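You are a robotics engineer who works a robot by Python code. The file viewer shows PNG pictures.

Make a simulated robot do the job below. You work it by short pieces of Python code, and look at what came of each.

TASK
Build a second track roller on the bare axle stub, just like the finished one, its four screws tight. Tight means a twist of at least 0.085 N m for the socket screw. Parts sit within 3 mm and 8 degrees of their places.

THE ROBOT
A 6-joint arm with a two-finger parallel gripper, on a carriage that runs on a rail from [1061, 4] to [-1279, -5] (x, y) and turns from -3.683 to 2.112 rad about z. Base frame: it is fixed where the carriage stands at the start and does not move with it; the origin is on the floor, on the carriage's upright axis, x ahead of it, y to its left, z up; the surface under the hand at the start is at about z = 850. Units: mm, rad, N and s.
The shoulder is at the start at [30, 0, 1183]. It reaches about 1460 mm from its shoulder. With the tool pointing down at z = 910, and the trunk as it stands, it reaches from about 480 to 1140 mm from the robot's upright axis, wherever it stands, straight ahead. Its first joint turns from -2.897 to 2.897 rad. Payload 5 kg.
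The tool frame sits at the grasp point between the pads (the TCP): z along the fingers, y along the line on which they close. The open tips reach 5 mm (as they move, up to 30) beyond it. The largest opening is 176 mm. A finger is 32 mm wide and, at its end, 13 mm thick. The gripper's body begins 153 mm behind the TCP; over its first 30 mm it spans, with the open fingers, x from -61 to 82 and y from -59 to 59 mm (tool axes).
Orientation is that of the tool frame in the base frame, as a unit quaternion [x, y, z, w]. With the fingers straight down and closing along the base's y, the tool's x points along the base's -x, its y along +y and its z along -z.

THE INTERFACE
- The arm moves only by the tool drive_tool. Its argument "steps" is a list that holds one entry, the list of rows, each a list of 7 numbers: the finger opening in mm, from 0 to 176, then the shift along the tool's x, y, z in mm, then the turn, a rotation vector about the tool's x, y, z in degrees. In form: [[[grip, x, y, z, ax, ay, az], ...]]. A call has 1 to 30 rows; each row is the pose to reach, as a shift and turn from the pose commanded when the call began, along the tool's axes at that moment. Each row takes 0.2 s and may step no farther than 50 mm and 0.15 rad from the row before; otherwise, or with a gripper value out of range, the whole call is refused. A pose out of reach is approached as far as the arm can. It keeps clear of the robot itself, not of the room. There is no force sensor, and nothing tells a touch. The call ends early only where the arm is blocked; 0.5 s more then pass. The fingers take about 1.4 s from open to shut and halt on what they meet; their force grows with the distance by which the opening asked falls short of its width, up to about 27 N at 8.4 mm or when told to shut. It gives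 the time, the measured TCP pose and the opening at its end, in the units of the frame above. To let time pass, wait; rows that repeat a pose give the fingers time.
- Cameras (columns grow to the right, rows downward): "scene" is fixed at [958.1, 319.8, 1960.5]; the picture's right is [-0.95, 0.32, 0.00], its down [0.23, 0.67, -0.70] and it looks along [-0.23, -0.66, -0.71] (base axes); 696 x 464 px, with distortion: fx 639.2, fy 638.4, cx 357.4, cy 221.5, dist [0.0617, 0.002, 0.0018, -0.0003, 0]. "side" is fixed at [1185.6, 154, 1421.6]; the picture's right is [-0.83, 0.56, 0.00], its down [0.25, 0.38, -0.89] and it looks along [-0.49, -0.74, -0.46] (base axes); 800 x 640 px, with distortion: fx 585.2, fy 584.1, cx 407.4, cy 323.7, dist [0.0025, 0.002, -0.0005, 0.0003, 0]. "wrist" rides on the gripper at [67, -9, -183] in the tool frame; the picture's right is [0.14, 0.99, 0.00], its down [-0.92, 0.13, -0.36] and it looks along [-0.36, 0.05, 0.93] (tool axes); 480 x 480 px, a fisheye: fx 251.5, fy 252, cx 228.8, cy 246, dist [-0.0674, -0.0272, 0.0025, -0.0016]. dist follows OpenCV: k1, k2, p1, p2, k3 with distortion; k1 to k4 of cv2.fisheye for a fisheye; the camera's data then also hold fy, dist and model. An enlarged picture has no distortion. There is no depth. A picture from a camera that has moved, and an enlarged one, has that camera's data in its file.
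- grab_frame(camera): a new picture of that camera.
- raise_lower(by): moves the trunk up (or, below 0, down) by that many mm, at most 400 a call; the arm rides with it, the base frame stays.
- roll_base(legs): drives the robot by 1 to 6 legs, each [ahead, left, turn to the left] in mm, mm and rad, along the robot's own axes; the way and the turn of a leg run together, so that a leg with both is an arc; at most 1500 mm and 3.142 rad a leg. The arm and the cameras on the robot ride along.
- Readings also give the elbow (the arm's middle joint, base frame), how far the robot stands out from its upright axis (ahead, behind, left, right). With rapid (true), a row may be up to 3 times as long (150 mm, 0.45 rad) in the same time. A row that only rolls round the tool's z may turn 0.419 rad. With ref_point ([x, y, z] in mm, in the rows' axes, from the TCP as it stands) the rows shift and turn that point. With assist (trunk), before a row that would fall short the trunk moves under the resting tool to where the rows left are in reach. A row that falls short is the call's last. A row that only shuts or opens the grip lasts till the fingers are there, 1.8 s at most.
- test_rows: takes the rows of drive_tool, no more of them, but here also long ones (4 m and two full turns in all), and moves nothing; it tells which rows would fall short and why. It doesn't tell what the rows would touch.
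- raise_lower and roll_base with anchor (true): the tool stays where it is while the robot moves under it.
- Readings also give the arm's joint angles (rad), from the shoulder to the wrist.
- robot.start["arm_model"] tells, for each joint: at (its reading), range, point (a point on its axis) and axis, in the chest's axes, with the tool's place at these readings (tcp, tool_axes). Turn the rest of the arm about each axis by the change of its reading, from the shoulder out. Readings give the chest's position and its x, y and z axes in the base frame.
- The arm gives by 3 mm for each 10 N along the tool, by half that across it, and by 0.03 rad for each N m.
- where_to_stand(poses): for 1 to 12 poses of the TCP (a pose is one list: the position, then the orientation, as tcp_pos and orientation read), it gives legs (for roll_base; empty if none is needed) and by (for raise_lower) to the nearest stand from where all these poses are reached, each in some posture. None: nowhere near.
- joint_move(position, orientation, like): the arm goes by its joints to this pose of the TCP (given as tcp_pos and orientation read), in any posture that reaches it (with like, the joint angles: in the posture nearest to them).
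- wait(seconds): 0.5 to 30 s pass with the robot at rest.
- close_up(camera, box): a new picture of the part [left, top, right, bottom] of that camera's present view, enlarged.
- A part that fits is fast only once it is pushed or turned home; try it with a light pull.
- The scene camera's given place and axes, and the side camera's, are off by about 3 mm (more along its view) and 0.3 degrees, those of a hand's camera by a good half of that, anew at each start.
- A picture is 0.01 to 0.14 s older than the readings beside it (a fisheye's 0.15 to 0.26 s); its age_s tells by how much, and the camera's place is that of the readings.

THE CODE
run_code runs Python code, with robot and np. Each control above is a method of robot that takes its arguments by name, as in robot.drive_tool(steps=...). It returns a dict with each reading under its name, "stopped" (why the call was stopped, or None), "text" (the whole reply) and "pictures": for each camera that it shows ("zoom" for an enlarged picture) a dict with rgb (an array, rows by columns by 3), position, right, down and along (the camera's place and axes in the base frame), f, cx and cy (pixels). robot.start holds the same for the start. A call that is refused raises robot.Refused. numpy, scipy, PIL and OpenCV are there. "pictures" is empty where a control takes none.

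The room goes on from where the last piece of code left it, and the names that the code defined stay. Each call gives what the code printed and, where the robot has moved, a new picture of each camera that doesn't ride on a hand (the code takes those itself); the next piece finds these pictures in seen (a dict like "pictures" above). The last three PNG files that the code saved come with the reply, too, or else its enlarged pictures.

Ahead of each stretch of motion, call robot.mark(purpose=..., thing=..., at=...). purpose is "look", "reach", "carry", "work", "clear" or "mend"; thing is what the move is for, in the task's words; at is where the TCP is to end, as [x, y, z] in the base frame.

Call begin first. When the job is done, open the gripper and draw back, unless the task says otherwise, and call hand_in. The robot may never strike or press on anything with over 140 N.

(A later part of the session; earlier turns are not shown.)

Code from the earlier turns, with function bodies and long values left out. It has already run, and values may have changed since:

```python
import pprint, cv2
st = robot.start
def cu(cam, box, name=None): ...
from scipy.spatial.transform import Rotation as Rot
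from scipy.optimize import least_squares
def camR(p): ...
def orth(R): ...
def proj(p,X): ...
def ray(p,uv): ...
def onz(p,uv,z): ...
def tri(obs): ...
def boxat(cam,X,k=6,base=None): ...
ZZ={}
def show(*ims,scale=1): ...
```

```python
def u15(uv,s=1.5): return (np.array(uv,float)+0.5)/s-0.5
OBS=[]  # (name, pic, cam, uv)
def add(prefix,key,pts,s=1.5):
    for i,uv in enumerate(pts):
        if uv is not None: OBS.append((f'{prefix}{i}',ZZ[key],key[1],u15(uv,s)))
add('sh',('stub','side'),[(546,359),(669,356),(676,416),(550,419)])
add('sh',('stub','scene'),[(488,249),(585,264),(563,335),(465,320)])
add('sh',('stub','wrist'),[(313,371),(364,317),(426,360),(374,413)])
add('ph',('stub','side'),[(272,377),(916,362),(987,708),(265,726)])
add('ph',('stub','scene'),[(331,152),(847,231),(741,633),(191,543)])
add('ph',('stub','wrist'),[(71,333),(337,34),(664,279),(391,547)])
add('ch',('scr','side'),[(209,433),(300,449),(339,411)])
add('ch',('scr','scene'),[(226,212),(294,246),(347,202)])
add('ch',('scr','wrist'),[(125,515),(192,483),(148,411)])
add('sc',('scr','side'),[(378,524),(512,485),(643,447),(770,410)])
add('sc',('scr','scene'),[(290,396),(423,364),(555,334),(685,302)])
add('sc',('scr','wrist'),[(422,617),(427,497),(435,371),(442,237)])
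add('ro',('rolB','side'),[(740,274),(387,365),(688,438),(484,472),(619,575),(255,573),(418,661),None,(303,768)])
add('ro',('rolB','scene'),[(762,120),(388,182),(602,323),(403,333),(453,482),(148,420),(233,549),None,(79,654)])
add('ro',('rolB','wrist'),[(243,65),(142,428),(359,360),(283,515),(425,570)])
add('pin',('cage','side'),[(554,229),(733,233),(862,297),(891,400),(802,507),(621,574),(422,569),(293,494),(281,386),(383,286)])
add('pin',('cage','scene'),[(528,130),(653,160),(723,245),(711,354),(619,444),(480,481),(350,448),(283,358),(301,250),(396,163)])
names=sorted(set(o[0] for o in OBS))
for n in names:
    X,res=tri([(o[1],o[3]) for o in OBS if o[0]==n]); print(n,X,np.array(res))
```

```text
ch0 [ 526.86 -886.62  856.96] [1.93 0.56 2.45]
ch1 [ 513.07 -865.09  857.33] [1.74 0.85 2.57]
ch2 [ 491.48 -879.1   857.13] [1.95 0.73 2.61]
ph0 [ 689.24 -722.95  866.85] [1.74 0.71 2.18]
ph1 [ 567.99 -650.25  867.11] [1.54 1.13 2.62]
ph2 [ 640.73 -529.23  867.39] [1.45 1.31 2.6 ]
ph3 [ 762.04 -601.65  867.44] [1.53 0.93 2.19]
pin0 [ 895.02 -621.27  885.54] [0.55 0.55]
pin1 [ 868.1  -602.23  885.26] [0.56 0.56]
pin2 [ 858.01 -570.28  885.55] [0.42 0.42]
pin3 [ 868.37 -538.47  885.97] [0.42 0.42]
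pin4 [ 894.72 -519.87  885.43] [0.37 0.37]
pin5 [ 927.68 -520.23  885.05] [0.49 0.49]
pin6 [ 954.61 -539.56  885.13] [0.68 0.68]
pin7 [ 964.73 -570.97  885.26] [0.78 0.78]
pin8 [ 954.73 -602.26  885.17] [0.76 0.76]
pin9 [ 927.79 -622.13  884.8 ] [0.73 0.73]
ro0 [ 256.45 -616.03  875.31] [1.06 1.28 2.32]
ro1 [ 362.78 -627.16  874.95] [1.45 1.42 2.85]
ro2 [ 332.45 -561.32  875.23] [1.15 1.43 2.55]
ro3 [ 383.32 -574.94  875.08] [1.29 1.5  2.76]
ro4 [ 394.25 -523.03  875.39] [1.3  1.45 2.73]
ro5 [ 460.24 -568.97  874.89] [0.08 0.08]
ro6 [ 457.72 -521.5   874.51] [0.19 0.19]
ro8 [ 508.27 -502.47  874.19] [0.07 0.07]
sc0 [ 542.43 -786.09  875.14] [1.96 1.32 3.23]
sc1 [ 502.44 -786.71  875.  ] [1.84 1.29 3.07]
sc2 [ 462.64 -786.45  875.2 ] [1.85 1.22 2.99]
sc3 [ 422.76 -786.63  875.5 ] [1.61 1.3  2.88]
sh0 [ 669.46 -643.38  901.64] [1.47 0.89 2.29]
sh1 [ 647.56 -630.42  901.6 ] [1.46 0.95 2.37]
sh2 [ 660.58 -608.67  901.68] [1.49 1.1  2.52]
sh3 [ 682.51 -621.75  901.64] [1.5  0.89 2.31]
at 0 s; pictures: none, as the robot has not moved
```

```python
from scipy.ndimage import map_coordinates, gaussian_filter, gaussian_filter1d
def prep(p):
    if '_f' not in p: p['_f']=np.stack([gaussian_filter(p['rgb'][...,c].astype(np.float32),0.7) for c in range(3)],-1)
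    return p['_f']
def edges(p,uv,nrm,w,pol=0,mode='rgb',sig=None):
    # search along normals; returns offset and strength. pol=+1: brighter along +normal
    im=prep(p); s=np.arange(-w-1,w+1.01,0.25)
    P=uv[:,None,:]+s[None,:,None]*nrm[:,None,:]
    v=np.stack([map_coordinates(im[...,c],[P[...,1],P[...,0]],order=1,mode='nearest') for c in range(3)],-1)
    if mode=='yel': v=(v[...,0:1]-v[...,2:3])
    elif mode=='chroma': v=100*(v[...,0:1]-v[...,2:3])/(v.sum(-1,keepdims=True)/3+15)
    elif mode=='log': v=60*np.log(v.mean(-1,keepdims=True)+10)
    g=gaussian_filter1d(v,2.0,axis=1,order=1)*4
    if pol: m=np.maximum(pol*g.mean(-1),0)
    else: m=np.sqrt((g**2).mean(-1))
    m[:,:4]=0; m[:,-4:]=0
    wt=np.exp(-0.5*(s/(sig or w))**2)
    i=np.argmax(m*wt,1); i=np.clip(i,1,len(s)-2); k=np.arange(len(uv))
    a,b,c=m[k,i-1],m[k,i],m[k,i+1]; den=a-2*b+c
    d=np.where(den<-1e-9,0.5*(a-c)/np.where(den<-1e-9,den,1),0); d=np.clip(d,-1,1)
    off=s[i]+d*0.25
    h,wd=im.shape[:2]
    ok=(uv[:,0]>w+2)&(uv[:,0]<wd-w-3)&(uv[:,1]>w+2)&(uv[:,1]<h-w-3)&(i>4)&(i<len(s)-5)
    return off,b*ok
def circ(c,r,ang,R=None):
    d=np.stack([np.cos(ang),np.sin(ang),0*ang],1)
    if R is not None: d=d@R.T
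    return np.asarray(c,float)+r*d
def fitcircle(p,c,r,pol=0,ws=(5,3,2),ang=None,mode='rgb',fixr=False,thr=1.5,n=72):
    ang=np.linspace(0,2*np.pi,n,endpoint=False) if ang is None else ang
    x=np.array([c[0],c[1],r],float); z=c[2]
    for w in ws:
        uv=proj(p,circ([x[0],x[1],z],x[2],ang)); t=proj(p,circ([x[0],x[1],z],x[2],ang+1e-3))-uv
        o=proj(p,circ([x[0],x[1],z],x[2]+0.01,ang))-uv
        nr=np.stack([t[:,1],-t[:,0]],1); nr/=np.linalg.norm(nr,axis=1)[:,None]; nr*=np.sign((nr*o).sum(1))[:,None]
        off,stg=edges(p,uv,nr,w,pol,mode); ok=stg>thr
        if ok.sum()<8: return None
        tg=uv+nr*off[:,None]
        f=lambda y:(((proj(p,circ([y[0],y[1],z],r if fixr else y[2],ang))-tg)*nr).sum(1))[ok]
        s=least_squares(f,x,loss='cauchy',f_scale=0.4); x=s.x
        if fixr: x[2]=r
    return dict(c=np.array([x[0],x[1],z]),r=x[2],uv=proj(p,[x[0],x[1],z])[0],rms=float(np.median(np.abs(s.fun))),n=int(ok.sum()))
ZH={'sh':901.6,'ph':867,'ch':857,'sc':875,'ro':875,'pin':885}
RH={'sh':3,'ph':5.2,'ch':3.2,'sc':5,'ro':14,'pin':2.3}
OBS2=[]
for n,p,cam,uv in OBS:
    g=n.rstrip('0123456789'); c=onz(p,uv,ZH[g])[0]
    if g in('sh','ph','ch'):
        f=fitcircle(p,c,RH[g],pol=1,ws=(3,2,1.5))
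    elif g=='ro':
        f=fitcircle(p,c,5,pol=0,ws=(3,2,1.5))
    else: f=None
    if f: print(n,cam,f['uv']-uv,round(f['r'],2),round(f['rms'],2),f['n'])
    OBS2.append((n,p,cam,f['uv'] if (f and g!='ro') else uv, 0.25 if (f and g!='ro') else 0.6))
```

```text
sh0 side [-0.25  0.09] 2.96 0.05 72
sh1 side [-0.32  0.24] 2.97 0.04 72
sh2 side [-0.3   0.32] 2.98 0.05 72
sh3 side [0.01 0.3 ] 2.98 0.04 72
sh0 scene [0.18 0.02] 2.95 0.04 72
sh1 scene [0.16 0.08] 2.96 0.04 72
sh2 scene [0.25 0.45] 2.95 0.04 72
sh3 scene [0.23 0.14] 2.96 0.04 72
sh0 wrist [ 0.04 -0.1 ] 2.94 0.04 72
sh1 wrist [0.19 0.12] 2.92 0.04 72
sh2 wrist [0.08 0.47] 2.91 0.03 72
sh3 wrist [0.42 0.18] 2.94 0.03 72
ph0 side [ 0.4  -0.15] 5.35 0.05 72
ph1 side [-0.19 -0.01] 5.35 0.04 72
ph2 side [-0.22 -0.3 ] 5.36 0.04 72
ph3 side [-0.13  0.08] 5.35 0.03 72
ph0 scene [-0.39  0.27] 5.32 0.04 72
ph1 scene [-0.02  0.49] 5.32 0.04 72
ph2 scene [0.24 0.48] 5.33 0.05 72
ph3 scene [0.32 0.05] 5.31 0.04 72
ph0 wrist [-0.08  0.3 ] 5.3 0.03 72
ph1 wrist [-0.29  0.19] 5.33 0.04 72
ph2 wrist [0.1  0.42] 5.3 0.04 72
ph3 wrist [0.06 0.31] 5.29 0.03 72
ch0 side [0.47 0.08] 3.37 0.05 72
ch1 side [0.15 0.27] 3.35 0.05 72
ch2 side [0.05 0.45] 3.33 0.04 72
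ch0 scene [0.17 0.03] 3.34 0.04 72
ch1 scene [0.55 0.62] 3.34 0.03 72
ch2 scene [-0.13  0.18] 3.34 0.04 72
ch0 wrist [-0.    0.34] 3.36 0.03 72
ch1 wrist [-0.32  0.01] 3.35 0.04 72
ch2 wrist [-0.12  0.76] 3.37 0.04 72
ro0 side [-0.17 -1.01] 5.34 0.04 70
ro1 side [ 0.36 -1.15] 5.34 0.06 71
ro2 side [-0.44 -0.87] 5.33 0.06 71
ro3 side [-0.18 -0.8 ] 5.32 0.07 72
ro4 side [-0.2 -0.2] 5.33 0.07 72
ro5 side [ 0.01 -0.73] 5.33 0.06 71
ro6 side [ 0.   -1.21] 5.33 0.07 72
ro8 side [ 0.58 -1.12] 5.34 0.07 72
ro0 scene [-0.16 -0.84] 5.3 0.08 70
ro1 scene [ 0.12 -0.35] 5.28 0.07 71
ro2 scene [-0.32 -0.59] 5.29 0.06 70
ro3 scene [ 0.01 -0.62] 5.27 0.07 72
ro4 scene [-0.27 -0.95] 5.28 0.05 70
ro5 scene [ 0.37 -0.49] 5.3 0.06 71
ro6 scene [ 0.01 -0.4 ] 5.28 0.06 72
ro8 scene [-0.12 -0.58] 5.27 0.06 72
ro0 wrist [ 0.53 -0.2 ] 5.16 0.06 72
ro1 wrist [0.04 0.82] 5.13 0.07 72
ro2 wrist [0.29 0.63] 5.13 0.08 72
ro3 wrist [0.1  0.89] 5.12 0.09 72
ro4 wrist [-0.29  0.56] 5.17 0.06 72
at 0 s; pictures: none, as the robot has not moved
```

```python
OBS2=[]
for n,p,cam,uv in OBS:
    g=n.rstrip('0123456789'); c=onz(p,uv,ZH[g])[0]; f=None
    if g in('sh','ph','ch'): f=fitcircle(p,c,RH[g],pol=1,ws=(3,2,1.5))
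    elif g=='ro': f=fitcircle(p,c,5.3,pol=0,ws=(3,2,1.5))
    OBS2.append((n,p,cam,f['uv'] if f else uv, 0.1 if f else 0.5))
CORR={'side':np.zeros(6),'scene':np.zeros(6),'wrist':np.zeros(6)}
def fix(p,cam,corr=None):
    c=CORR[cam] if corr is None else corr
    R=orth(camR(p)); q=dict(p)
    q['position']=np.asarray(p['position'])+R.T@c[:3]
    R2=Rot.from_rotvec(np.radians(c[3:])).as_matrix()@R
    q['right'],q['down'],q['along']=R2
    return q
def BA(OBS2,groups,prior={'side':(3,0.3),'scene':(3,0.3),'wrist':(1.7,0.17)}):
    names=sorted(set(o[0] for o in OBS2)); ix={n:i for i,n in enumerate(names)}
    cams=['side','scene','wrist']
    X0=np.array([tri([(fix(o[1],o[2]),o[3]) for o in OBS2 if o[0]==n])[0] for n in names])
    bypic={}
    for o in OBS2: bypic.setdefault(id(o[1]),[]).append(o)
    def f(x):
        X=x[18:].reshape(-1,3); r=[]
        for os_ in bypic.values():
            cam=os_[0][2]; q=fix(os_[0][1],cam,x[cams.index(cam)*6:][:6])
            r.append(((proj(q,X[[ix[o[0]] for o in os_]])-np.array([o[3] for o in os_]))/np.array([o[4] for o in os_])[:,None]).ravel())
        for i,c in enumerate(cams):
            r.append(x[6*i:6*i+3]/prior[c][0]); r.append(x[6*i+3:6*i+6]/prior[c][1])
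        for g,sg in groups.items():
            z=X[[ix[n] for n in names if n.rstrip('0123456789')==g],2]; r.append((z-z.mean())/sg)
        return np.concatenate(r)
    s=least_squares(f,np.r_[np.concatenate([CORR[c] for c in cams]),X0.ravel()],loss='soft_l1')
    return {c:s.x[6*i:6*i+6] for i,c in enumerate(cams)},dict(zip(names,s.x[18:].reshape(-1,3))),s
c_,PT,s=BA(OBS2,{'sh':0.03,'ph':0.03,'ch':0.03,'ro':0.03,'sc':0.1,'pin':0.1})
print(c_, np.sqrt(np.mean(s.fun**2)))
for n in PT: print(n,PT[n])
CORR.update(c_)
```

```text
{'side': array([ 1.12,  0.16,  3.94, -0.05, -0.15, -0.06]), 'scene': array([ 2.31,  3.09, -2.28, -0.14, -0.05, -0.13]), 'wrist': array([-0.91,  1.09, -0.14, -0.25,  0.09, -0.11])} 0.591153117458785
ch0 [ 523.21 -886.04  858.26]
ch1 [ 509.4  -864.74  858.26]
ch2 [ 488.1  -878.55  858.27]
ph0 [ 685.68 -723.5   867.2 ]
ph1 [ 564.93 -650.57  867.2 ]
ph2 [ 637.93 -529.75  867.2 ]
ph3 [ 758.66 -602.71  867.2 ]
pin0 [ 891.73 -618.92  887.56]
pin1 [ 865.06 -599.58  887.54]
pin2 [ 854.99 -567.92  887.56]
pin3 [ 865.29 -536.58  887.59]
pin4 [ 891.78 -517.53  887.58]
pin5 [ 924.73 -517.61  887.57]
pin6 [ 951.48 -537.08  887.57]
pin7 [ 961.45 -568.59  887.57]
pin8 [ 951.42 -599.69  887.56]
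pin9 [ 924.61 -619.11  887.53]
ro0 [ 253.41 -615.48  875.28]
ro1 [ 360.07 -626.7   875.29]
ro2 [ 329.98 -560.8   875.29]
ro3 [ 380.85 -574.53  875.29]
ro4 [ 391.85 -522.78  875.29]
ro5 [ 456.63 -567.79  875.29]
ro6 [ 454.62 -519.97  875.29]
ro8 [ 505.4  -500.73  875.29]
sc0 [ 539.19 -785.94  876.12]
sc1 [ 499.34 -786.28  876.09]
sc2 [ 459.51 -786.06  876.1 ]
sc3 [ 419.48 -786.34  876.11]
sh0 [ 666.1  -644.07  901.63]
sh1 [ 644.37 -630.95  901.63]
sh2 [ 657.51 -609.2   901.63]
sh3 [ 679.24 -622.32  901.63]
at 0 s; pictures: none, as the robot has not moved
```

```python
FZ={k:fix(v,k[1]) for k,v in ZZ.items()}
show(ZZ['fin','scene'],ZZ['tyre','scene'],ZZ['tyre','side'],scale=1.5)
```

```text
at 0 s; pictures: a.png, b.png, c.png
```

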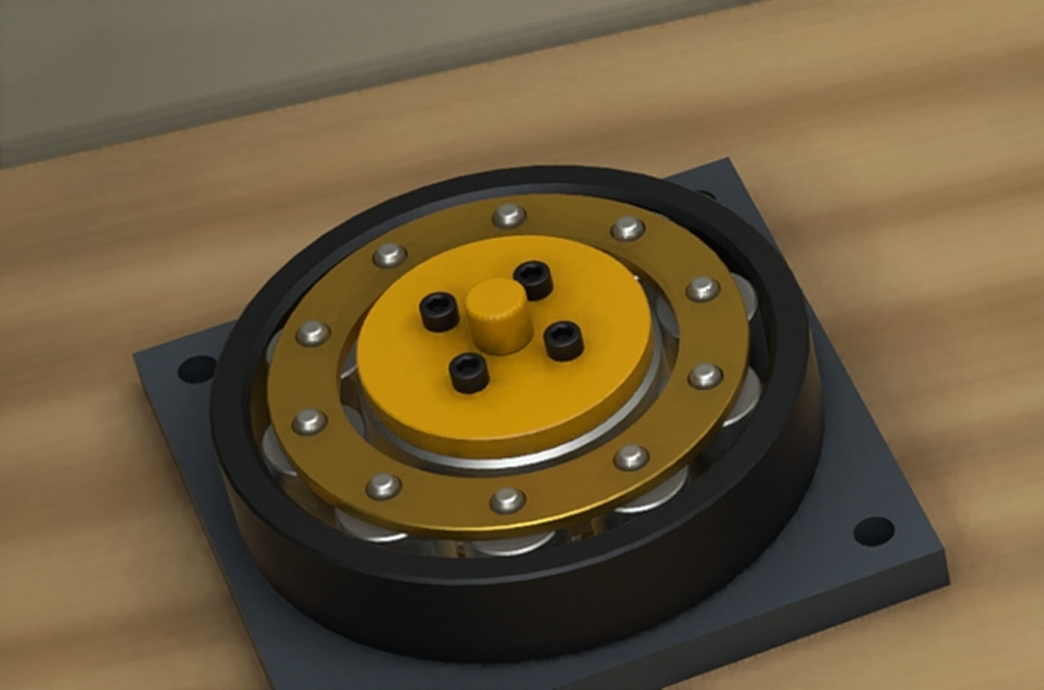

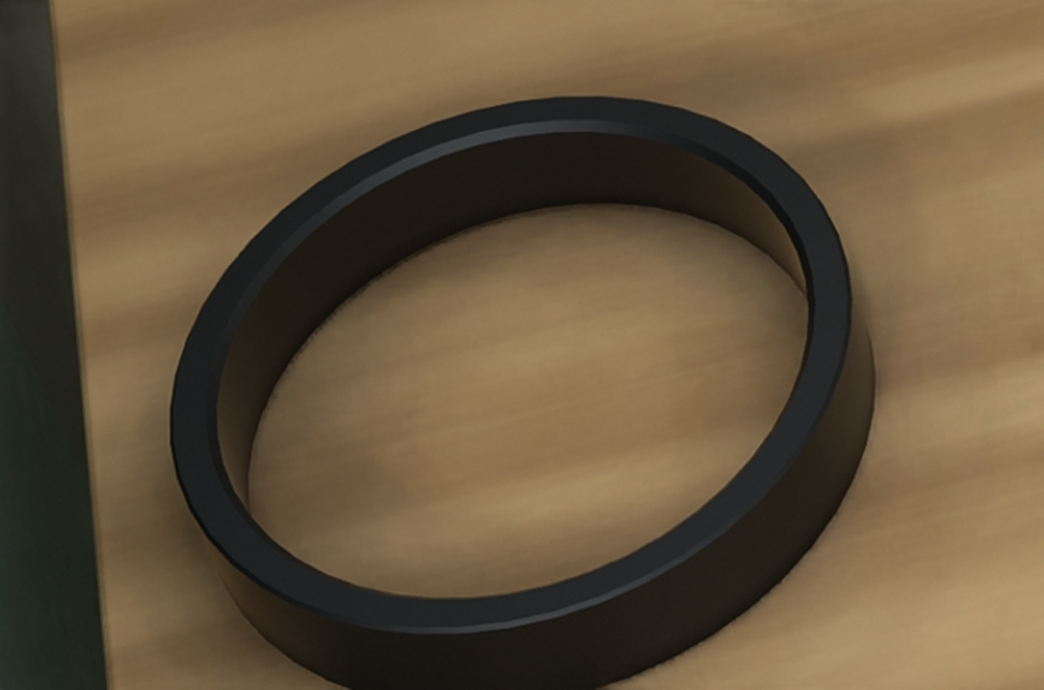

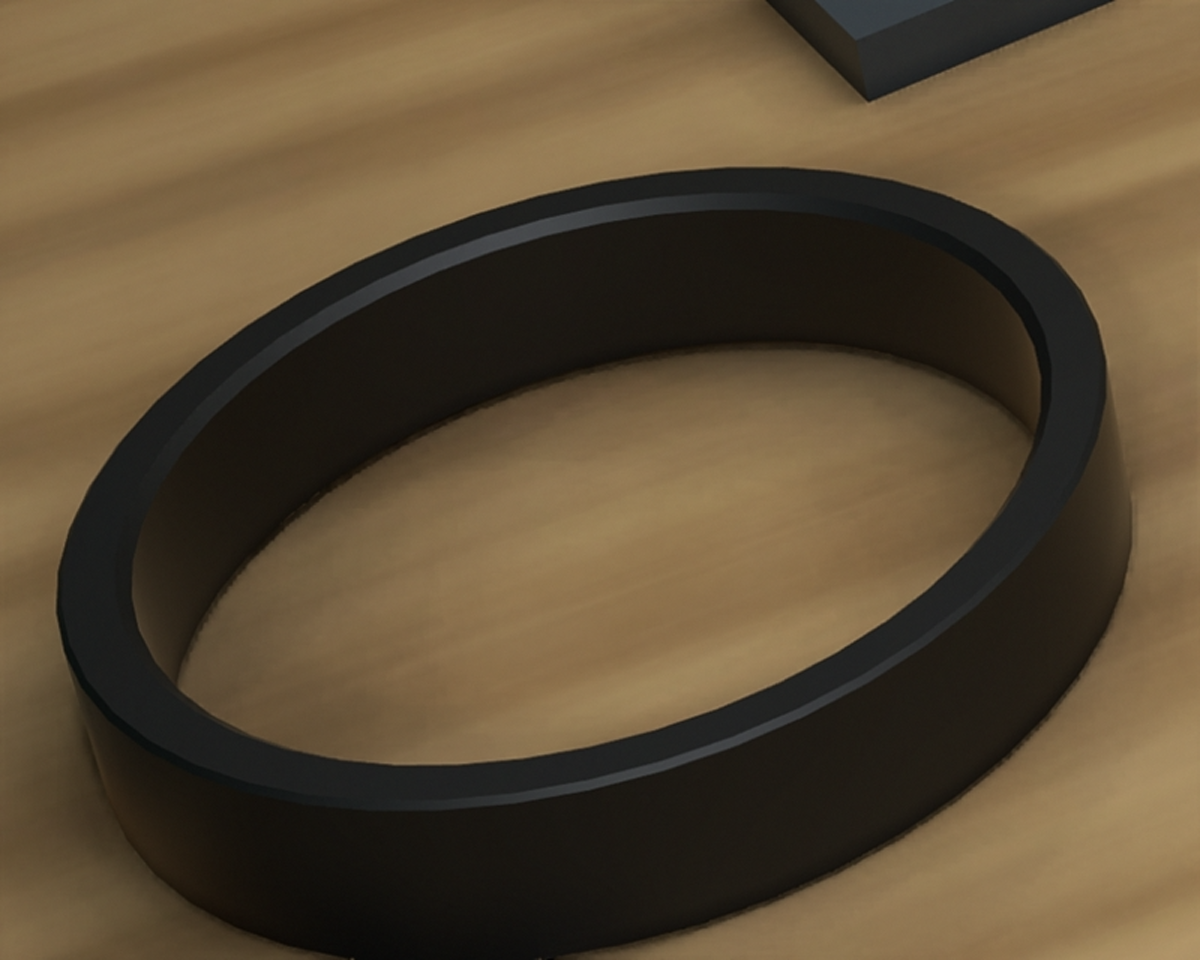

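```python
show(ZZ['key','side']['rgb'][200:420,230:560],ZZ['key','scene']['rgb'][140:330,220:500],ZZ['key','wrist']['rgb'][100:380,140:340],scale=3.5)
```

```text
at 0 s; pictures: a.png, b.png, c.png
```

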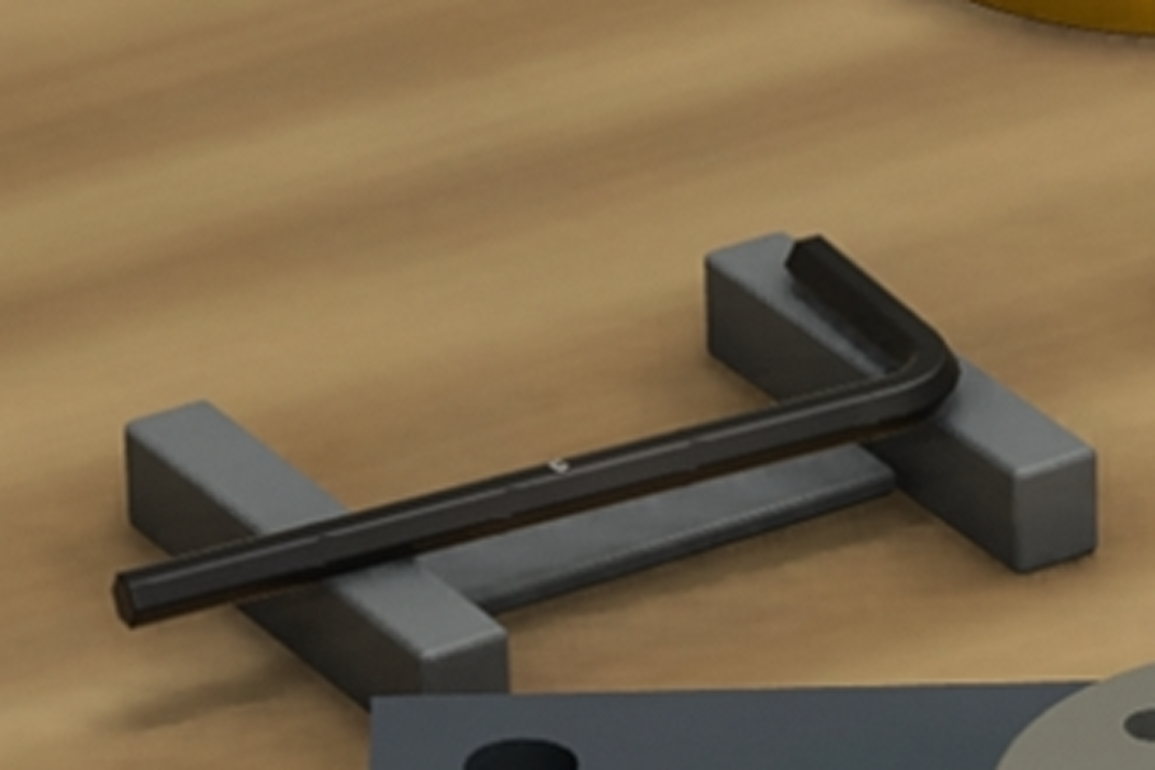

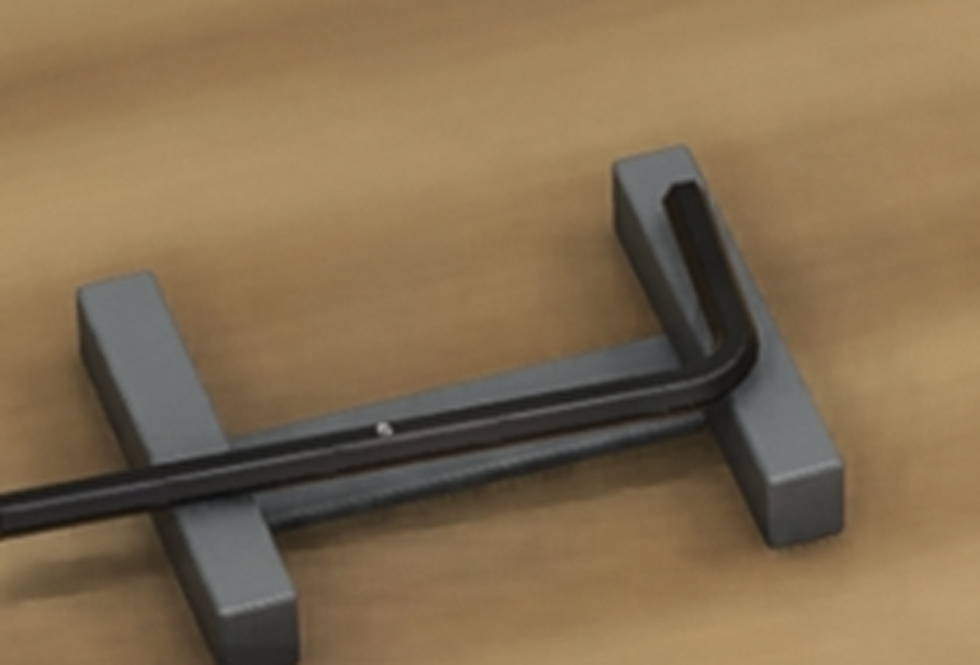

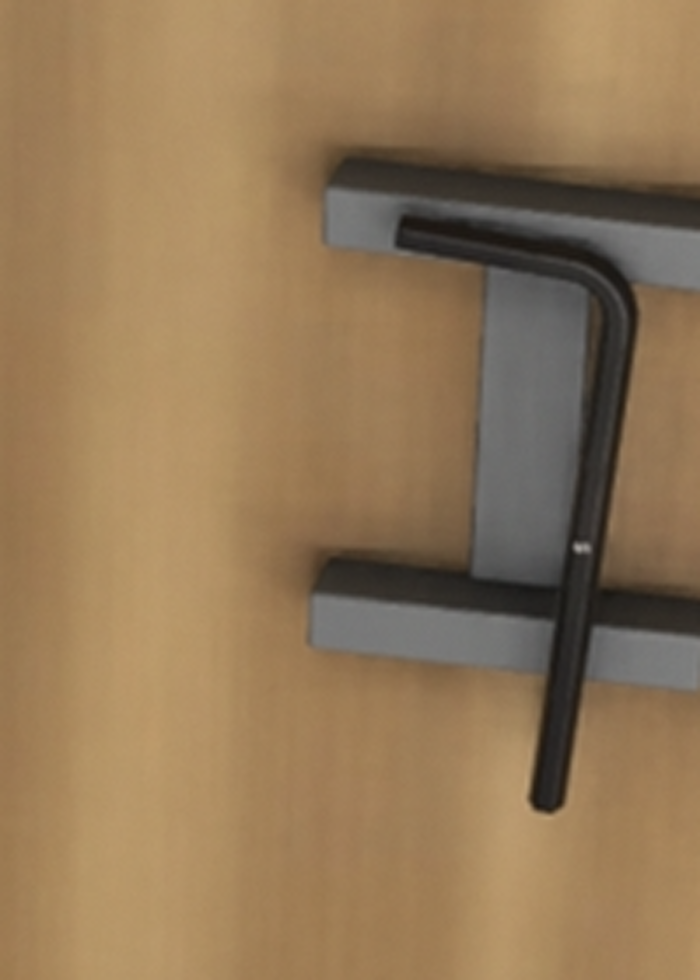

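```python
def arcs(p,c,kind,half=60,n=60):
    a0=np.arctan2(p['position'][1]-c[1],p['position'][0]-c[0])
    if kind=='all': return np.linspace(0,2*np.pi,n*2,endpoint=False)
    if kind=='far': a0+=np.pi
    return a0+np.radians(np.linspace(-half,half,n))
def mfit(pics,c,r,kind='all',half=60,pol=0,ws=(6,3,2),free=(0,1,2,3),mode='rgb',thr=1.0,draw=None):
    x=np.array([*c,r],float); free=list(free)
    for w in ws:
        D=[]
        for p in pics:
            ang=arcs(p,x,kind,half)
            uv=proj(p,circ(x[:3],x[3],ang)); t=proj(p,circ(x[:3],x[3],ang+1e-3))-uv; o=proj(p,circ(x[:3],x[3]+0.01,ang))-uv
            nr=np.stack([t[:,1],-t[:,0]],1); nr/=np.linalg.norm(nr,axis=1)[:,None]; nr*=np.sign((nr*o).sum(1))[:,None]
            off,stg=edges(p,uv,nr,w,pol,mode); ok=stg>thr
            D.append((p,ang[ok],(uv+nr*off[:,None])[ok],nr[ok]))
        def f(y):
            z=x.copy(); z[free]=y
            return np.concatenate([((proj(p,circ(z[:3],z[3],a))-tg)*nr).sum(1) for p,a,tg,nr in D if len(a)])
        s=least_squares(f,x[free],loss='cauchy',f_scale=0.4); x[free]=s.x
    return x,round(float(np.median(np.abs(s.fun))),2),len(s.fun)
def overlay(p,circles=(),pts=(),lines=(),scale=1.5,crop=None,gamma=1):
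    im=p['rgb']
    if gamma!=1: im=(255*(im/255.)**gamma).astype(np.uint8)
    im=cv2.resize(im,None,fx=scale,fy=scale,interpolation=cv2.INTER_CUBIC)
    T=lambda uv:((uv+0.5)*scale-0.5)
    for c in circles:
        uv=T(proj(p,circ(c[:3],c[3],np.linspace(0,2*np.pi,int(max(24,min(120,c[3]*4))),endpoint=False))))
        for u in uv: cv2.circle(im,(int(u[0]*16),int(u[1]*16)),12,(255,0,0),-1,cv2.LINE_AA,4)
    for X in pts:
        u=T(proj(p,X))[0]; cv2.drawMarker(im,(int(round(u[0])),int(round(u[1]))),(0,255,0),cv2.MARKER_CROSS,9,1)
    for L in lines:
        uv=T(proj(p,np.array(L)))
        cv2.polylines(im,[np.round(uv*16).astype(np.int32)],False,(0,255,255),1,cv2.LINE_AA,4)
    if crop is not None:
        X,hw,hh=crop; u=T(proj(p,X))[0].astype(int)
        im=im[max(0,u[1]-hh):u[1]+hh,max(0,u[0]-hw):u[0]+hw]
    return im
V=lambda n,cams=('side','scene','wrist'):[FZ[n,c] for c in cams if (n,c) in FZ]
SS=('side','scene')
STUB=np.mean([PT[f'sh{i}'] for i in range(4)],0); print('stub',STUB,[np.linalg.norm(PT[f'sh{i}']-STUB) for i in range(4)])
print('stub top far',mfit(V('stub',SS),STUB,27.5,'far',50))
print('flange near top',mfit(V('stub',SS),[*STUB[:2],871],41,'near',80))
print('flange far',mfit(V('stub',('wrist',)),[*STUB[:2],871],41,'near',100,free=(3,)))
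print('stub base',mfit(V('stub'),[*STUB[:2],871.5],28,'near',70,free=(2,3)))
CG=np.mean([PT[f'pin{i}'] for i in range(10)],0); print('cage',CG,np.array([np.linalg.norm(PT[f'pin{i}']-CG) for i in range(10)]))
print('cage outer far',mfit(V('cage'),[*CG[:2],854],67,'far',80,mode='chroma',ws=(10,5,2)))
print('cage inner near',mfit(V('cage'),[*CG[:2],854],45,'near',70,mode='chroma',ws=(10,5,2)))
print('race top outer far',mfit(V('race',SS),[460,-660,880],39,'far',80,mode='chroma',ws=(12,6,3,2)))
print('race wrist',mfit(V('race',('wrist',)),[460,-660,880],38,'all',pol=-1,ws=(12,6,3,2),free=(0,1,3)))
print('race wrist in',mfit(V('race',('wrist',)),[460,-660,880],31,'all',pol=1,ws=(12,6,3,2),free=(0,1,3)))
print('tyre outer far',mfit(V('tyre'),[1098,-593,882],80,'far',80,pol=1,ws=(25,12,6,3,2)))
print('tyre inner near',mfit(V('tyre'),[1098,-593,882],70,'near',55,pol=-1,ws=(25,12,6,3,2)))
print('ring outer far',mfit(V('ring'),[285,-851,855],63,'far',80,mode='chroma',ws=(15,8,4,2)))
print('cap top far',mfit(V('cap',SS),[505.6,-882.3,858.3],36,'far',80,mode='chroma',ws=(15,8,4,2)))
print('roller',mfit(V('rolB',('wrist',)),PT['ro2'],13,'all',pol=-1,free=(0,1,3)), mfit(V('rolB',SS),PT['ro2'],13,'far',80,mode='chroma'))
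show(ZZ['race','side'],ZZ['ring','scene'],ZZ['ring','wrist'],scale=1.5)
```

```text
stub [ 661.81 -626.63  901.63] [np.float64(17.954430749147416), np.float64(17.96382460470575), np.float64(17.953389352232637), np.float64(17.964133556698233)]
stub top far (array([ 661.78, -626.69,  901.45,   27.63]), 0.05, 120)
flange near top (array([ 662.22, -626.82,  870.9 ,   41.2 ]), 0.46, 119)
flange far (array([ 661.81, -626.63,  871.  ,   40.84]), 0.47, 60)
stub base (array([ 661.81, -626.63,  872.16,   27.93]), 0.09, 180)
cage [ 908.25 -568.26  887.56] [53.29 53.36 53.26 53.38 53.34 53.26 53.3  53.2  53.39 53.41]
cage outer far (array([ 908.42, -568.37,  854.51,   63.63]), 0.17, 94)
cage inner near (array([ 908.38, -568.81,  853.8 ,   42.66]), 0.17, 97)
race top outer far (array([ 460.45, -656.49,  879.89,   38.34]), 0.09, 120)
race wrist (array([ 460.47, -656.49,  880.  ,   37.97]), 0.04, 120)
race wrist in (array([ 460.47, -656.53,  880.  ,   29.69]), 0.05, 120)
tyre outer far (array([1098.51, -581.79,  881.39,   77.48]), 0.18, 120)
tyre inner near (array([1098.52, -581.85,  880.63,   67.78]), 0.31, 120)
ring outer far (array([ 286.74, -847.07,  854.75,   62.09]), 0.25, 180)
cap top far (array([ 505.83, -881.98,  858.18,   37.57]), 0.09, 120)
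roller (array([ 329.99, -560.9 ,  875.29,   12.99]), 0.07, 120) (array([ 329.94, -560.86,  875.16,   13.01]), 0.1, 120)
at 0 s; pictures: a.png, b.png, c.png
```

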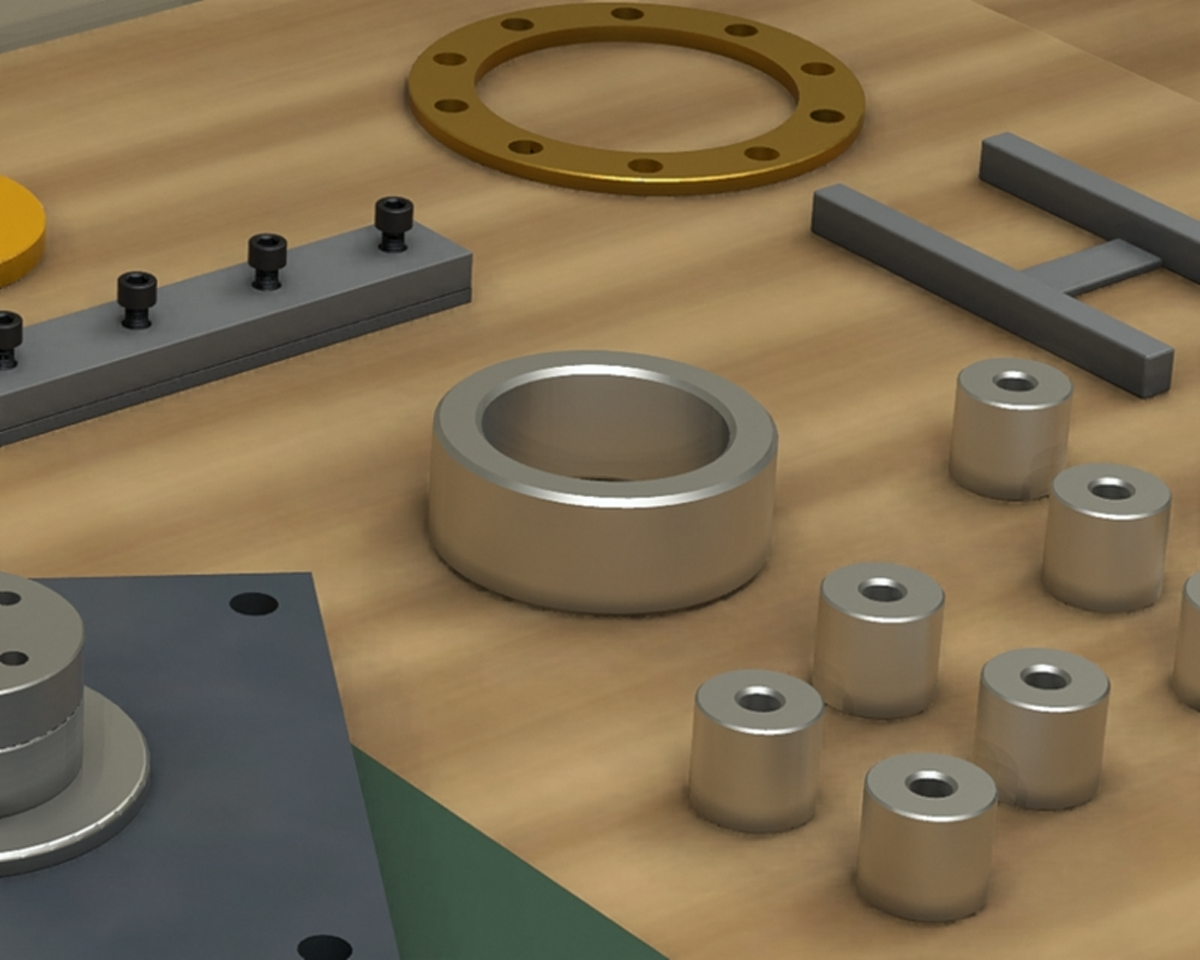

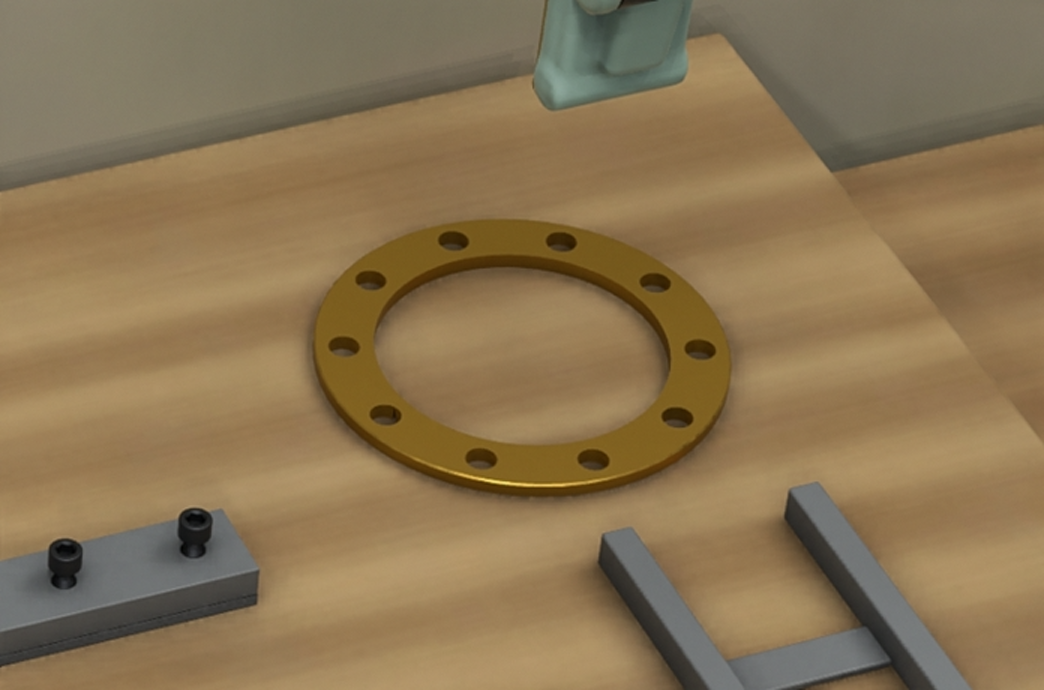

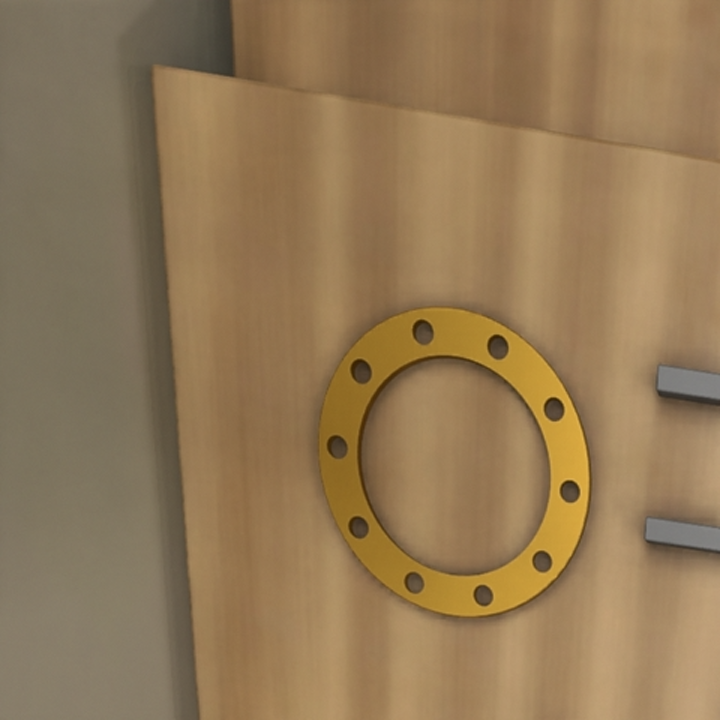

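```python
def refine3(pics,X,r,pol=1,ws=(4,2,1.5),mode='rgb'):
    x,e,n=mfit(pics,X,r,'all',pol=pol,ws=ws,mode=mode); return x,e
ringw=[(422,331),(497,347),(553,409),(569,491),(542,561),(483,595),(414,582),(358,527),(337,446),(361,371)]
RH_=[]
for uv in ringw:
    X=onz(FZ['ring','wrist'],u15(uv),855)[0]; x,e=refine3(V('ring'),X,4.7,pol=1); RH_.append(x)
RH_=np.array(RH_); RING=RH_[:,:3].mean(0); print(RH_,RING,np.linalg.norm(RH_[:,:3]-RING,axis=1),np.degrees(np.arctan2(*(RH_[:,1::-1]-RING[1::-1]).T))%36)
print('ring inner',mfit(V('ring'),RING,44.5,'near',80,mode='chroma',free=(3,)))
T2=lambda n,us,uc:tri([(FZ[n,'side'],u15(us)),(FZ[n,'scene'],u15(uc))])
print('fin plate hole',T2('fin',(134,594),(198,369)),T2('fin',(1098,619),(873,531)))
print('fin pins',T2('fin',(453,582),(382,483)),T2('fin',(629,574),(506,496)),T2('fin',(713,326),(627,225)))
print('fin screws',T2('fin',(548,440),(467,364)),T2('fin',(670,398),(561,331)),T2('fin',(490,394),(436,303)))
print('knob',T2('fin',(574,364),(495,297)))
FC=T2('fin',(574,364),(495,297))[0]
print('fin cap',mfit(V('fin'),[*FC[:2],909],37.5,'far',80,ws=(10,5,2)))
print('fin ring',mfit(V('fin'),[*FC[:2],902],62,'far',90,ws=(10,5,2)))
print('fin tyre',mfit(V('fin'),[*FC[:2],898],77.5,'far',70,pol=1,ws=(10,5,2)))
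print('holder corner top',T2('scr',(358,605),(257,473)),'bot',T2('scr',(359,656),(259,506)),T2('scr',(847,461),(749,354)),T2('scr',(297,566),(226,411)))
print('capknob',T2('scr',(275,375),(287,173)))
def kp(us=None,uc=None,uw=None):
    o=[]
    if us: o.append((FZ['key','side'],u15(us,3.5)+[230,200]))
    if uc: o.append((FZ['key','scene'],u15(uc,3.5)+[220,140]))
    if uw: o.append((FZ['key','wrist'],u15(uw,3.5)+[140,100]))
    return tri(o)
print('5',kp((560,465),(384,429),(581,547)))
print('long end',kp((124,599),None,(547,803)))
print('short end',kp((808,255),(685,197),(403,232)))
print('rail corners',kp((126,427),(78,291),(309,647)),kp((706,259),(613,163),(324,243)),kp((1016,474),(768,480)),kp((1095,450),(843,464)),kp((422,659),(219,614)), 'bottom',kp((1020,573),(772,548)))
```

```text
[[ 235.8  -861.57  855.34    4.62]
 [ 236.84 -828.66  855.28    4.64]
 [ 257.07 -802.58  855.31    4.62]
 [ 288.75 -793.41  855.29    4.62]
 [ 319.77 -804.63  855.28    4.62]
 [ 338.29 -831.92  855.26    4.63]
 [ 337.24 -864.86  855.31    4.64]
 [ 317.01 -890.9   855.31    4.62]
 [ 285.33 -900.07  855.34    4.63]
 [ 254.31 -888.87  855.33    4.63]] [ 287.04 -846.75  855.31] [53.35 53.36 53.38 53.36 53.34 53.35 53.37 53.36 53.35 53.35] [16.14 16.18 16.16 16.16 16.15 16.14 16.16 16.16 16.17 16.16]
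ring inner (array([ 287.04, -846.75,  855.31,   44.53]), 0.23, 179)
fin plate hole (array([1034.43, -857.7 ,  864.03]), [np.float64(0.09097373628100519), np.float64(0.09097373628057503)]) (array([ 874.42, -738.74,  864.  ]), [np.float64(0.04533553708809241), np.float64(0.045335537087937305)])
fin pins (array([ 992.58, -760.09,  901.56]), [np.float64(0.052486863724855136), np.float64(0.0524868637246853)]) (array([ 963.27, -745.96,  900.64]), [np.float64(0.04885018464021187), np.float64(0.04885018464029848)]) (array([ 916.06, -835.29,  900.98]), [np.float64(0.0704722372833828), np.float64(0.07047223728352285)])
fin screws (array([ 965.01, -784.13,  912.87]), [np.float64(0.0461201506790624), np.float64(0.046120150679073046)]) (array([ 939.7 , -787.87,  912.94]), [np.float64(0.32104155770964926), np.float64(0.32104155770953663)]) (array([ 968.94, -809.03,  913.04]), [np.float64(0.08520633991857648), np.float64(0.0852063399185719)])
knob (array([ 954.12, -798.93,  919.89]), [np.float64(0.02032182568370854), np.float64(0.02032182568380482)])
fin cap (array([ 954.4 , -798.16,  906.91,   37.65]), 0.08, 120)
fin ring (array([ 954.69, -797.83,  904.19,   60.8 ]), 0.71, 85)
fin tyre (array([ 954.44, -798.07,  895.84,   76.91]), 0.1, 119)
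holder corner top (array([ 555.02, -770.76,  865.07]), [np.float64(0.2723245497816819), np.float64(0.27232454978173226)]) bot (array([ 553.64, -772.38,  850.42]), [np.float64(0.2157978744847214), np.float64(0.21579787448475263)]) (array([ 404.61, -773.09,  863.22]), [np.float64(0.007976079519365855), np.float64(0.007976079519409542)]) (array([ 554.24, -798.5 ,  864.05]), [np.float64(0.05759196633348131), np.float64(0.05759196633347023)])
capknob (array([ 505.93, -881.67,  871.96]), [np.float64(0.018578481619805316), np.float64(0.018578481619969694)])
5 (array([ 651.53, -774.08,  867.32]), [np.float64(0.1143088612082992), np.float64(0.08755623818543794), np.float64(0.027045836941553263)])
long end (array([ 698.51, -777.03,  864.95]), [np.float64(0.06550299196945593), np.float64(0.06550299196988633)])
short end (array([ 604.68, -803.15,  865.16]), [np.float64(0.2267969822869418), np.float64(0.07409689189431908), np.float64(0.15270177908548657)])
rail corners (array([ 677.71, -814.85,  861.62]), [np.float64(0.10544625537045874), np.float64(0.12528332232569894), np.float64(0.19857328736756305)]) (array([ 609.81, -815.3 ,  861.37]), [np.float64(0.13035469034020042), np.float64(0.19957631693409525), np.float64(0.08235380987857685)]) (array([ 609.58, -756.64,  861.66]), [np.float64(0.03584259005687485), np.float64(0.03584259005682183)]) (array([ 600.4 , -756.3 ,  861.78]), [np.float64(0.053634939210830075), np.float64(0.05363493921108539)]) (array([ 677.43, -756.65,  861.24]), [np.float64(0.052405857292775346), np.float64(0.052405857292984984)]) bottom (array([ 609.32, -756.45,  850.54]), [np.float64(0.02132574315397261), np.float64(0.021325743154025315)])
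at 0 s; pictures: none, as the robot has not moved
```

```python
g1=cu('side',[430,60,590,188]); g2=cu('scene',[380,20,560,140]); g3=cu('side',[400,0,620,176])
show(g1,g2,g3,scale=1.5)
```

```text
at 0 s; pictures: a.png, b.png, c.png
```

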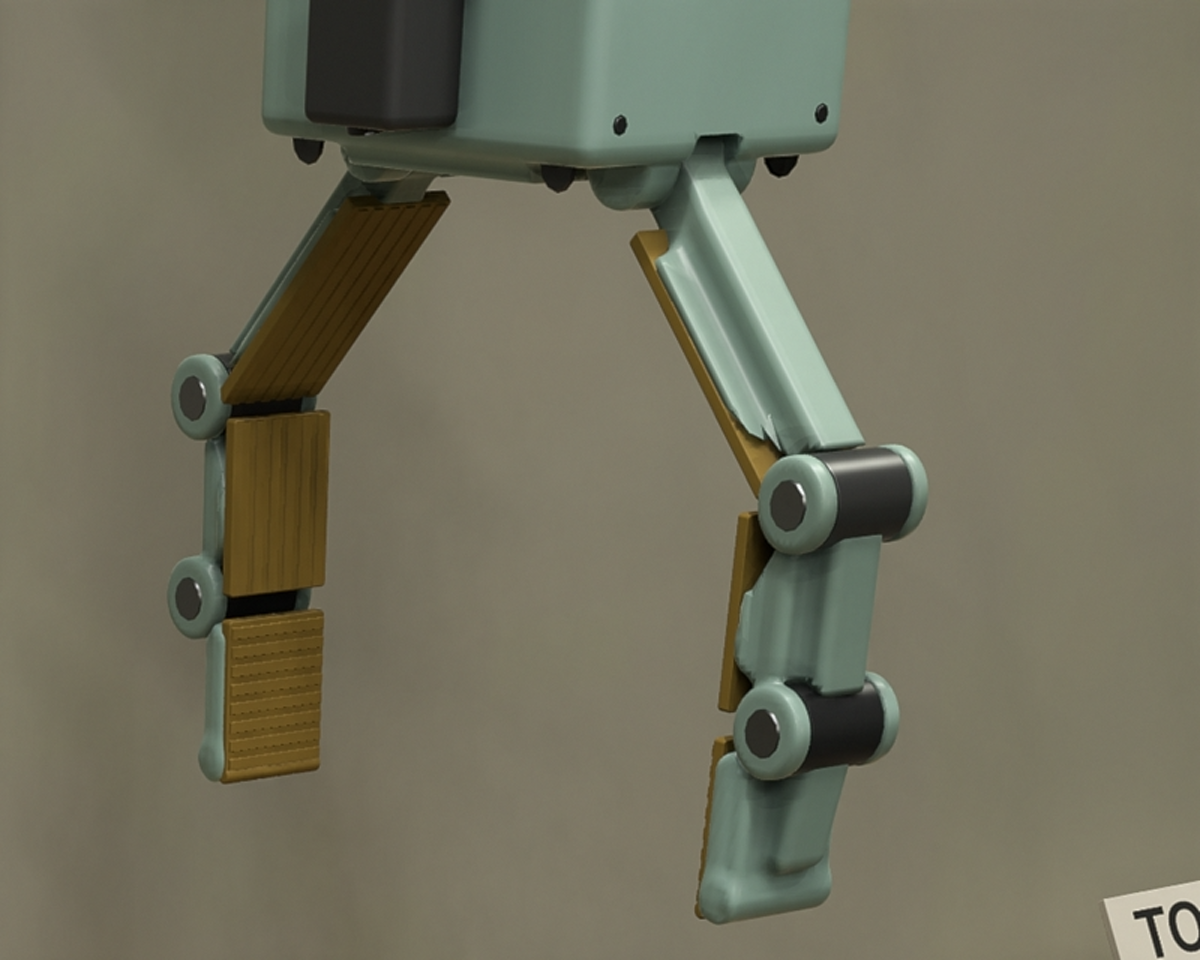

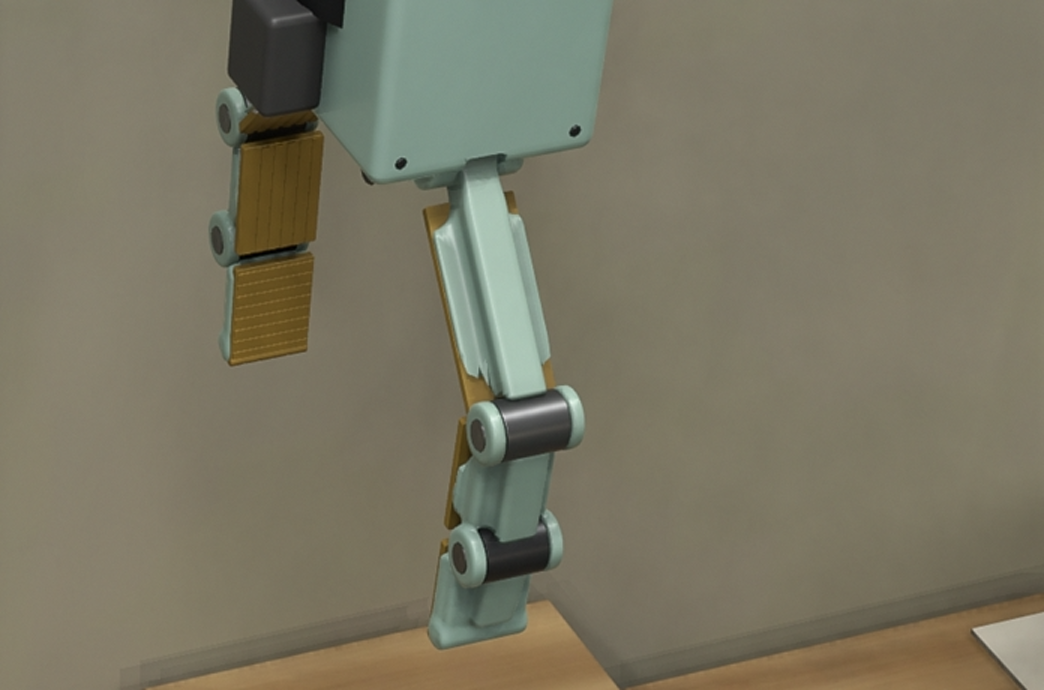

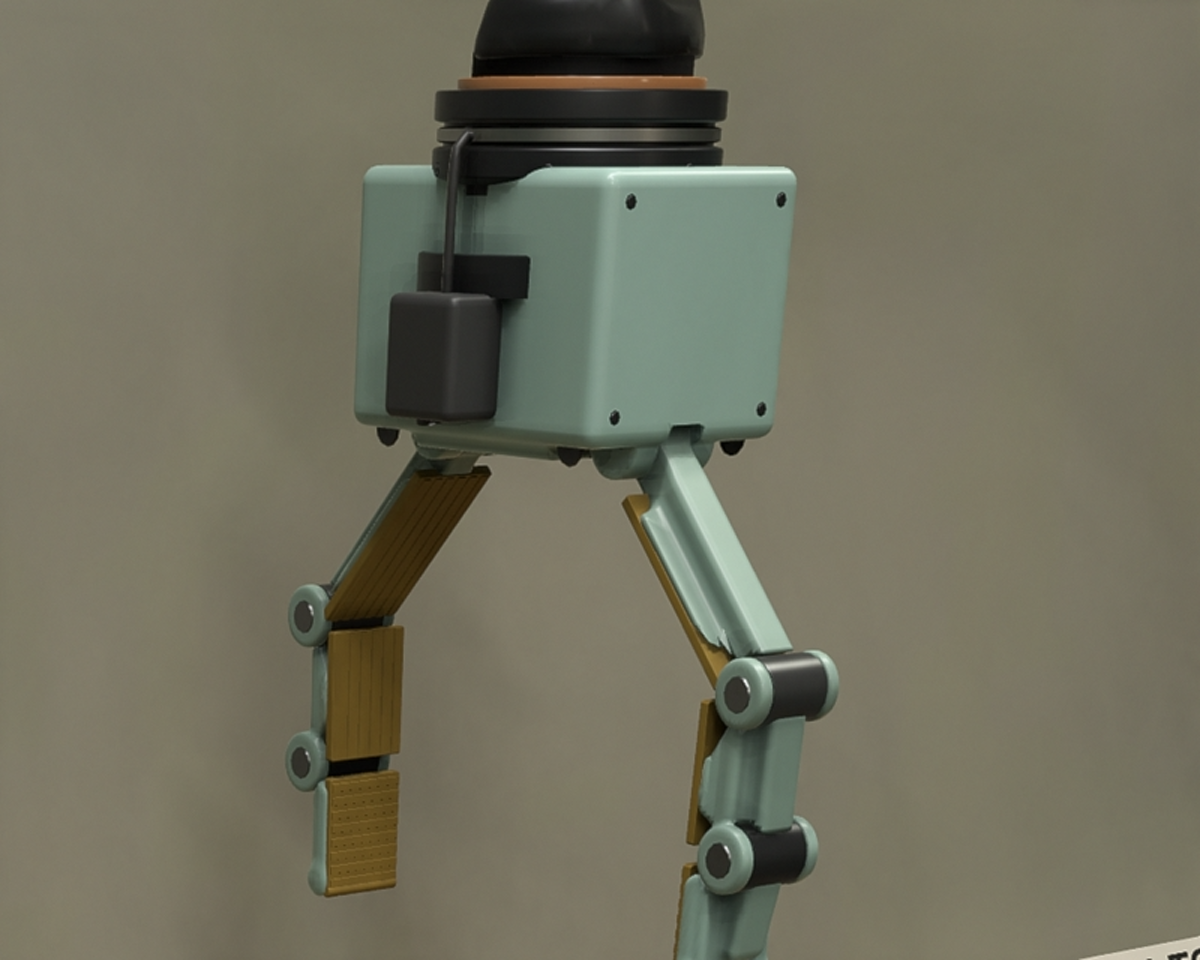

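```python
class Stt: pass
cur=Stt()
def upd(r):
    cur.p=np.array(r['tcp_pos'],float); cur.R=Rot.from_quat(r['orientation']).as_matrix(); cur.g=r['grip_width']; cur.q=r['joint angles']; cur.t=r['t']; cur.r=r
upd(st)
G1,G2=fix(g1,'side'),fix(g2,'scene')
for n,a,b in [('kn1 far',(192,397),(223,116)),('kn2 far',(188,599),(216,239)),('kn1 near',(789,504),(476,434)),('kn2 near',(762,733),(459,559)),('tip far a',(222,782),(231,365)),('tip far b',(319,768),(306,350)),('pad top a',(224,622),(236,265)),('pad top b',(323,610),(314,253)),('screw1',(620,124),(400,163)),('screw2',(821,113),(574,131))]:
    X,res=tri([(G1,u15(a)),(G2,u15(b))]); print(n,X,cur.R.T@(X-cur.p),np.array(res))
# proximal link line on the -y finger (pad edge)
for n,a in [('prox top',(352,208)),('prox bot',(224,398))]:
    d=ray(G1,u15(a))[0]; t=(cur.p[0]+16-G1['position'][0])/d[0]; print(n,cur.R.T@(G1['position']+t*d-cur.p))
pw=cu('wrist',[300,200,460,360]); pw2=cu('wrist',[10,180,170,340]); show(pw,pw2,scale=1.5)
```

```text
kn1 far [ 440.37 -787.8  1268.61] [ -17.47 -105.9   -90.91] [0.38 0.38]
kn2 far [ 440.31 -786.39 1218.32] [ -17.41 -104.49  -40.62] [0.29 0.29]
kn1 near [ 441.23 -572.61 1268.85] [-18.33 109.29 -91.15] [0.39 0.39]
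kn2 near [ 441.18 -573.6  1218.63] [-18.28 108.3  -40.93] [0.15 0.15]
tip far a [ 438.3  -770.49 1173.  ] [-15.4  -88.59   4.7 ] [0.51 0.51]
tip far b [ 407.47 -768.61 1173.79] [ 15.43 -86.71   3.91] [0.17 0.17]
pad top a [ 437.16 -774.43 1213.72] [-14.26 -92.53 -36.02] [0.02 0.02]
pad top b [ 406.65 -771.21 1214.42] [ 16.25 -89.31 -36.72] [0.2 0.2]
screw1 [ 454.73 -620.93 1344.13] [ -31.83   60.97 -166.43] [0.07 0.07]
screw2 [ 392.9  -620.98 1343.94] [  30.     60.92 -166.24] [0.02 0.02]
prox top [ -16.    -47.29 -140.39]
prox bot [-16.   -94.02 -91.63]
at 0 s; pictures: a.png, b.png
```

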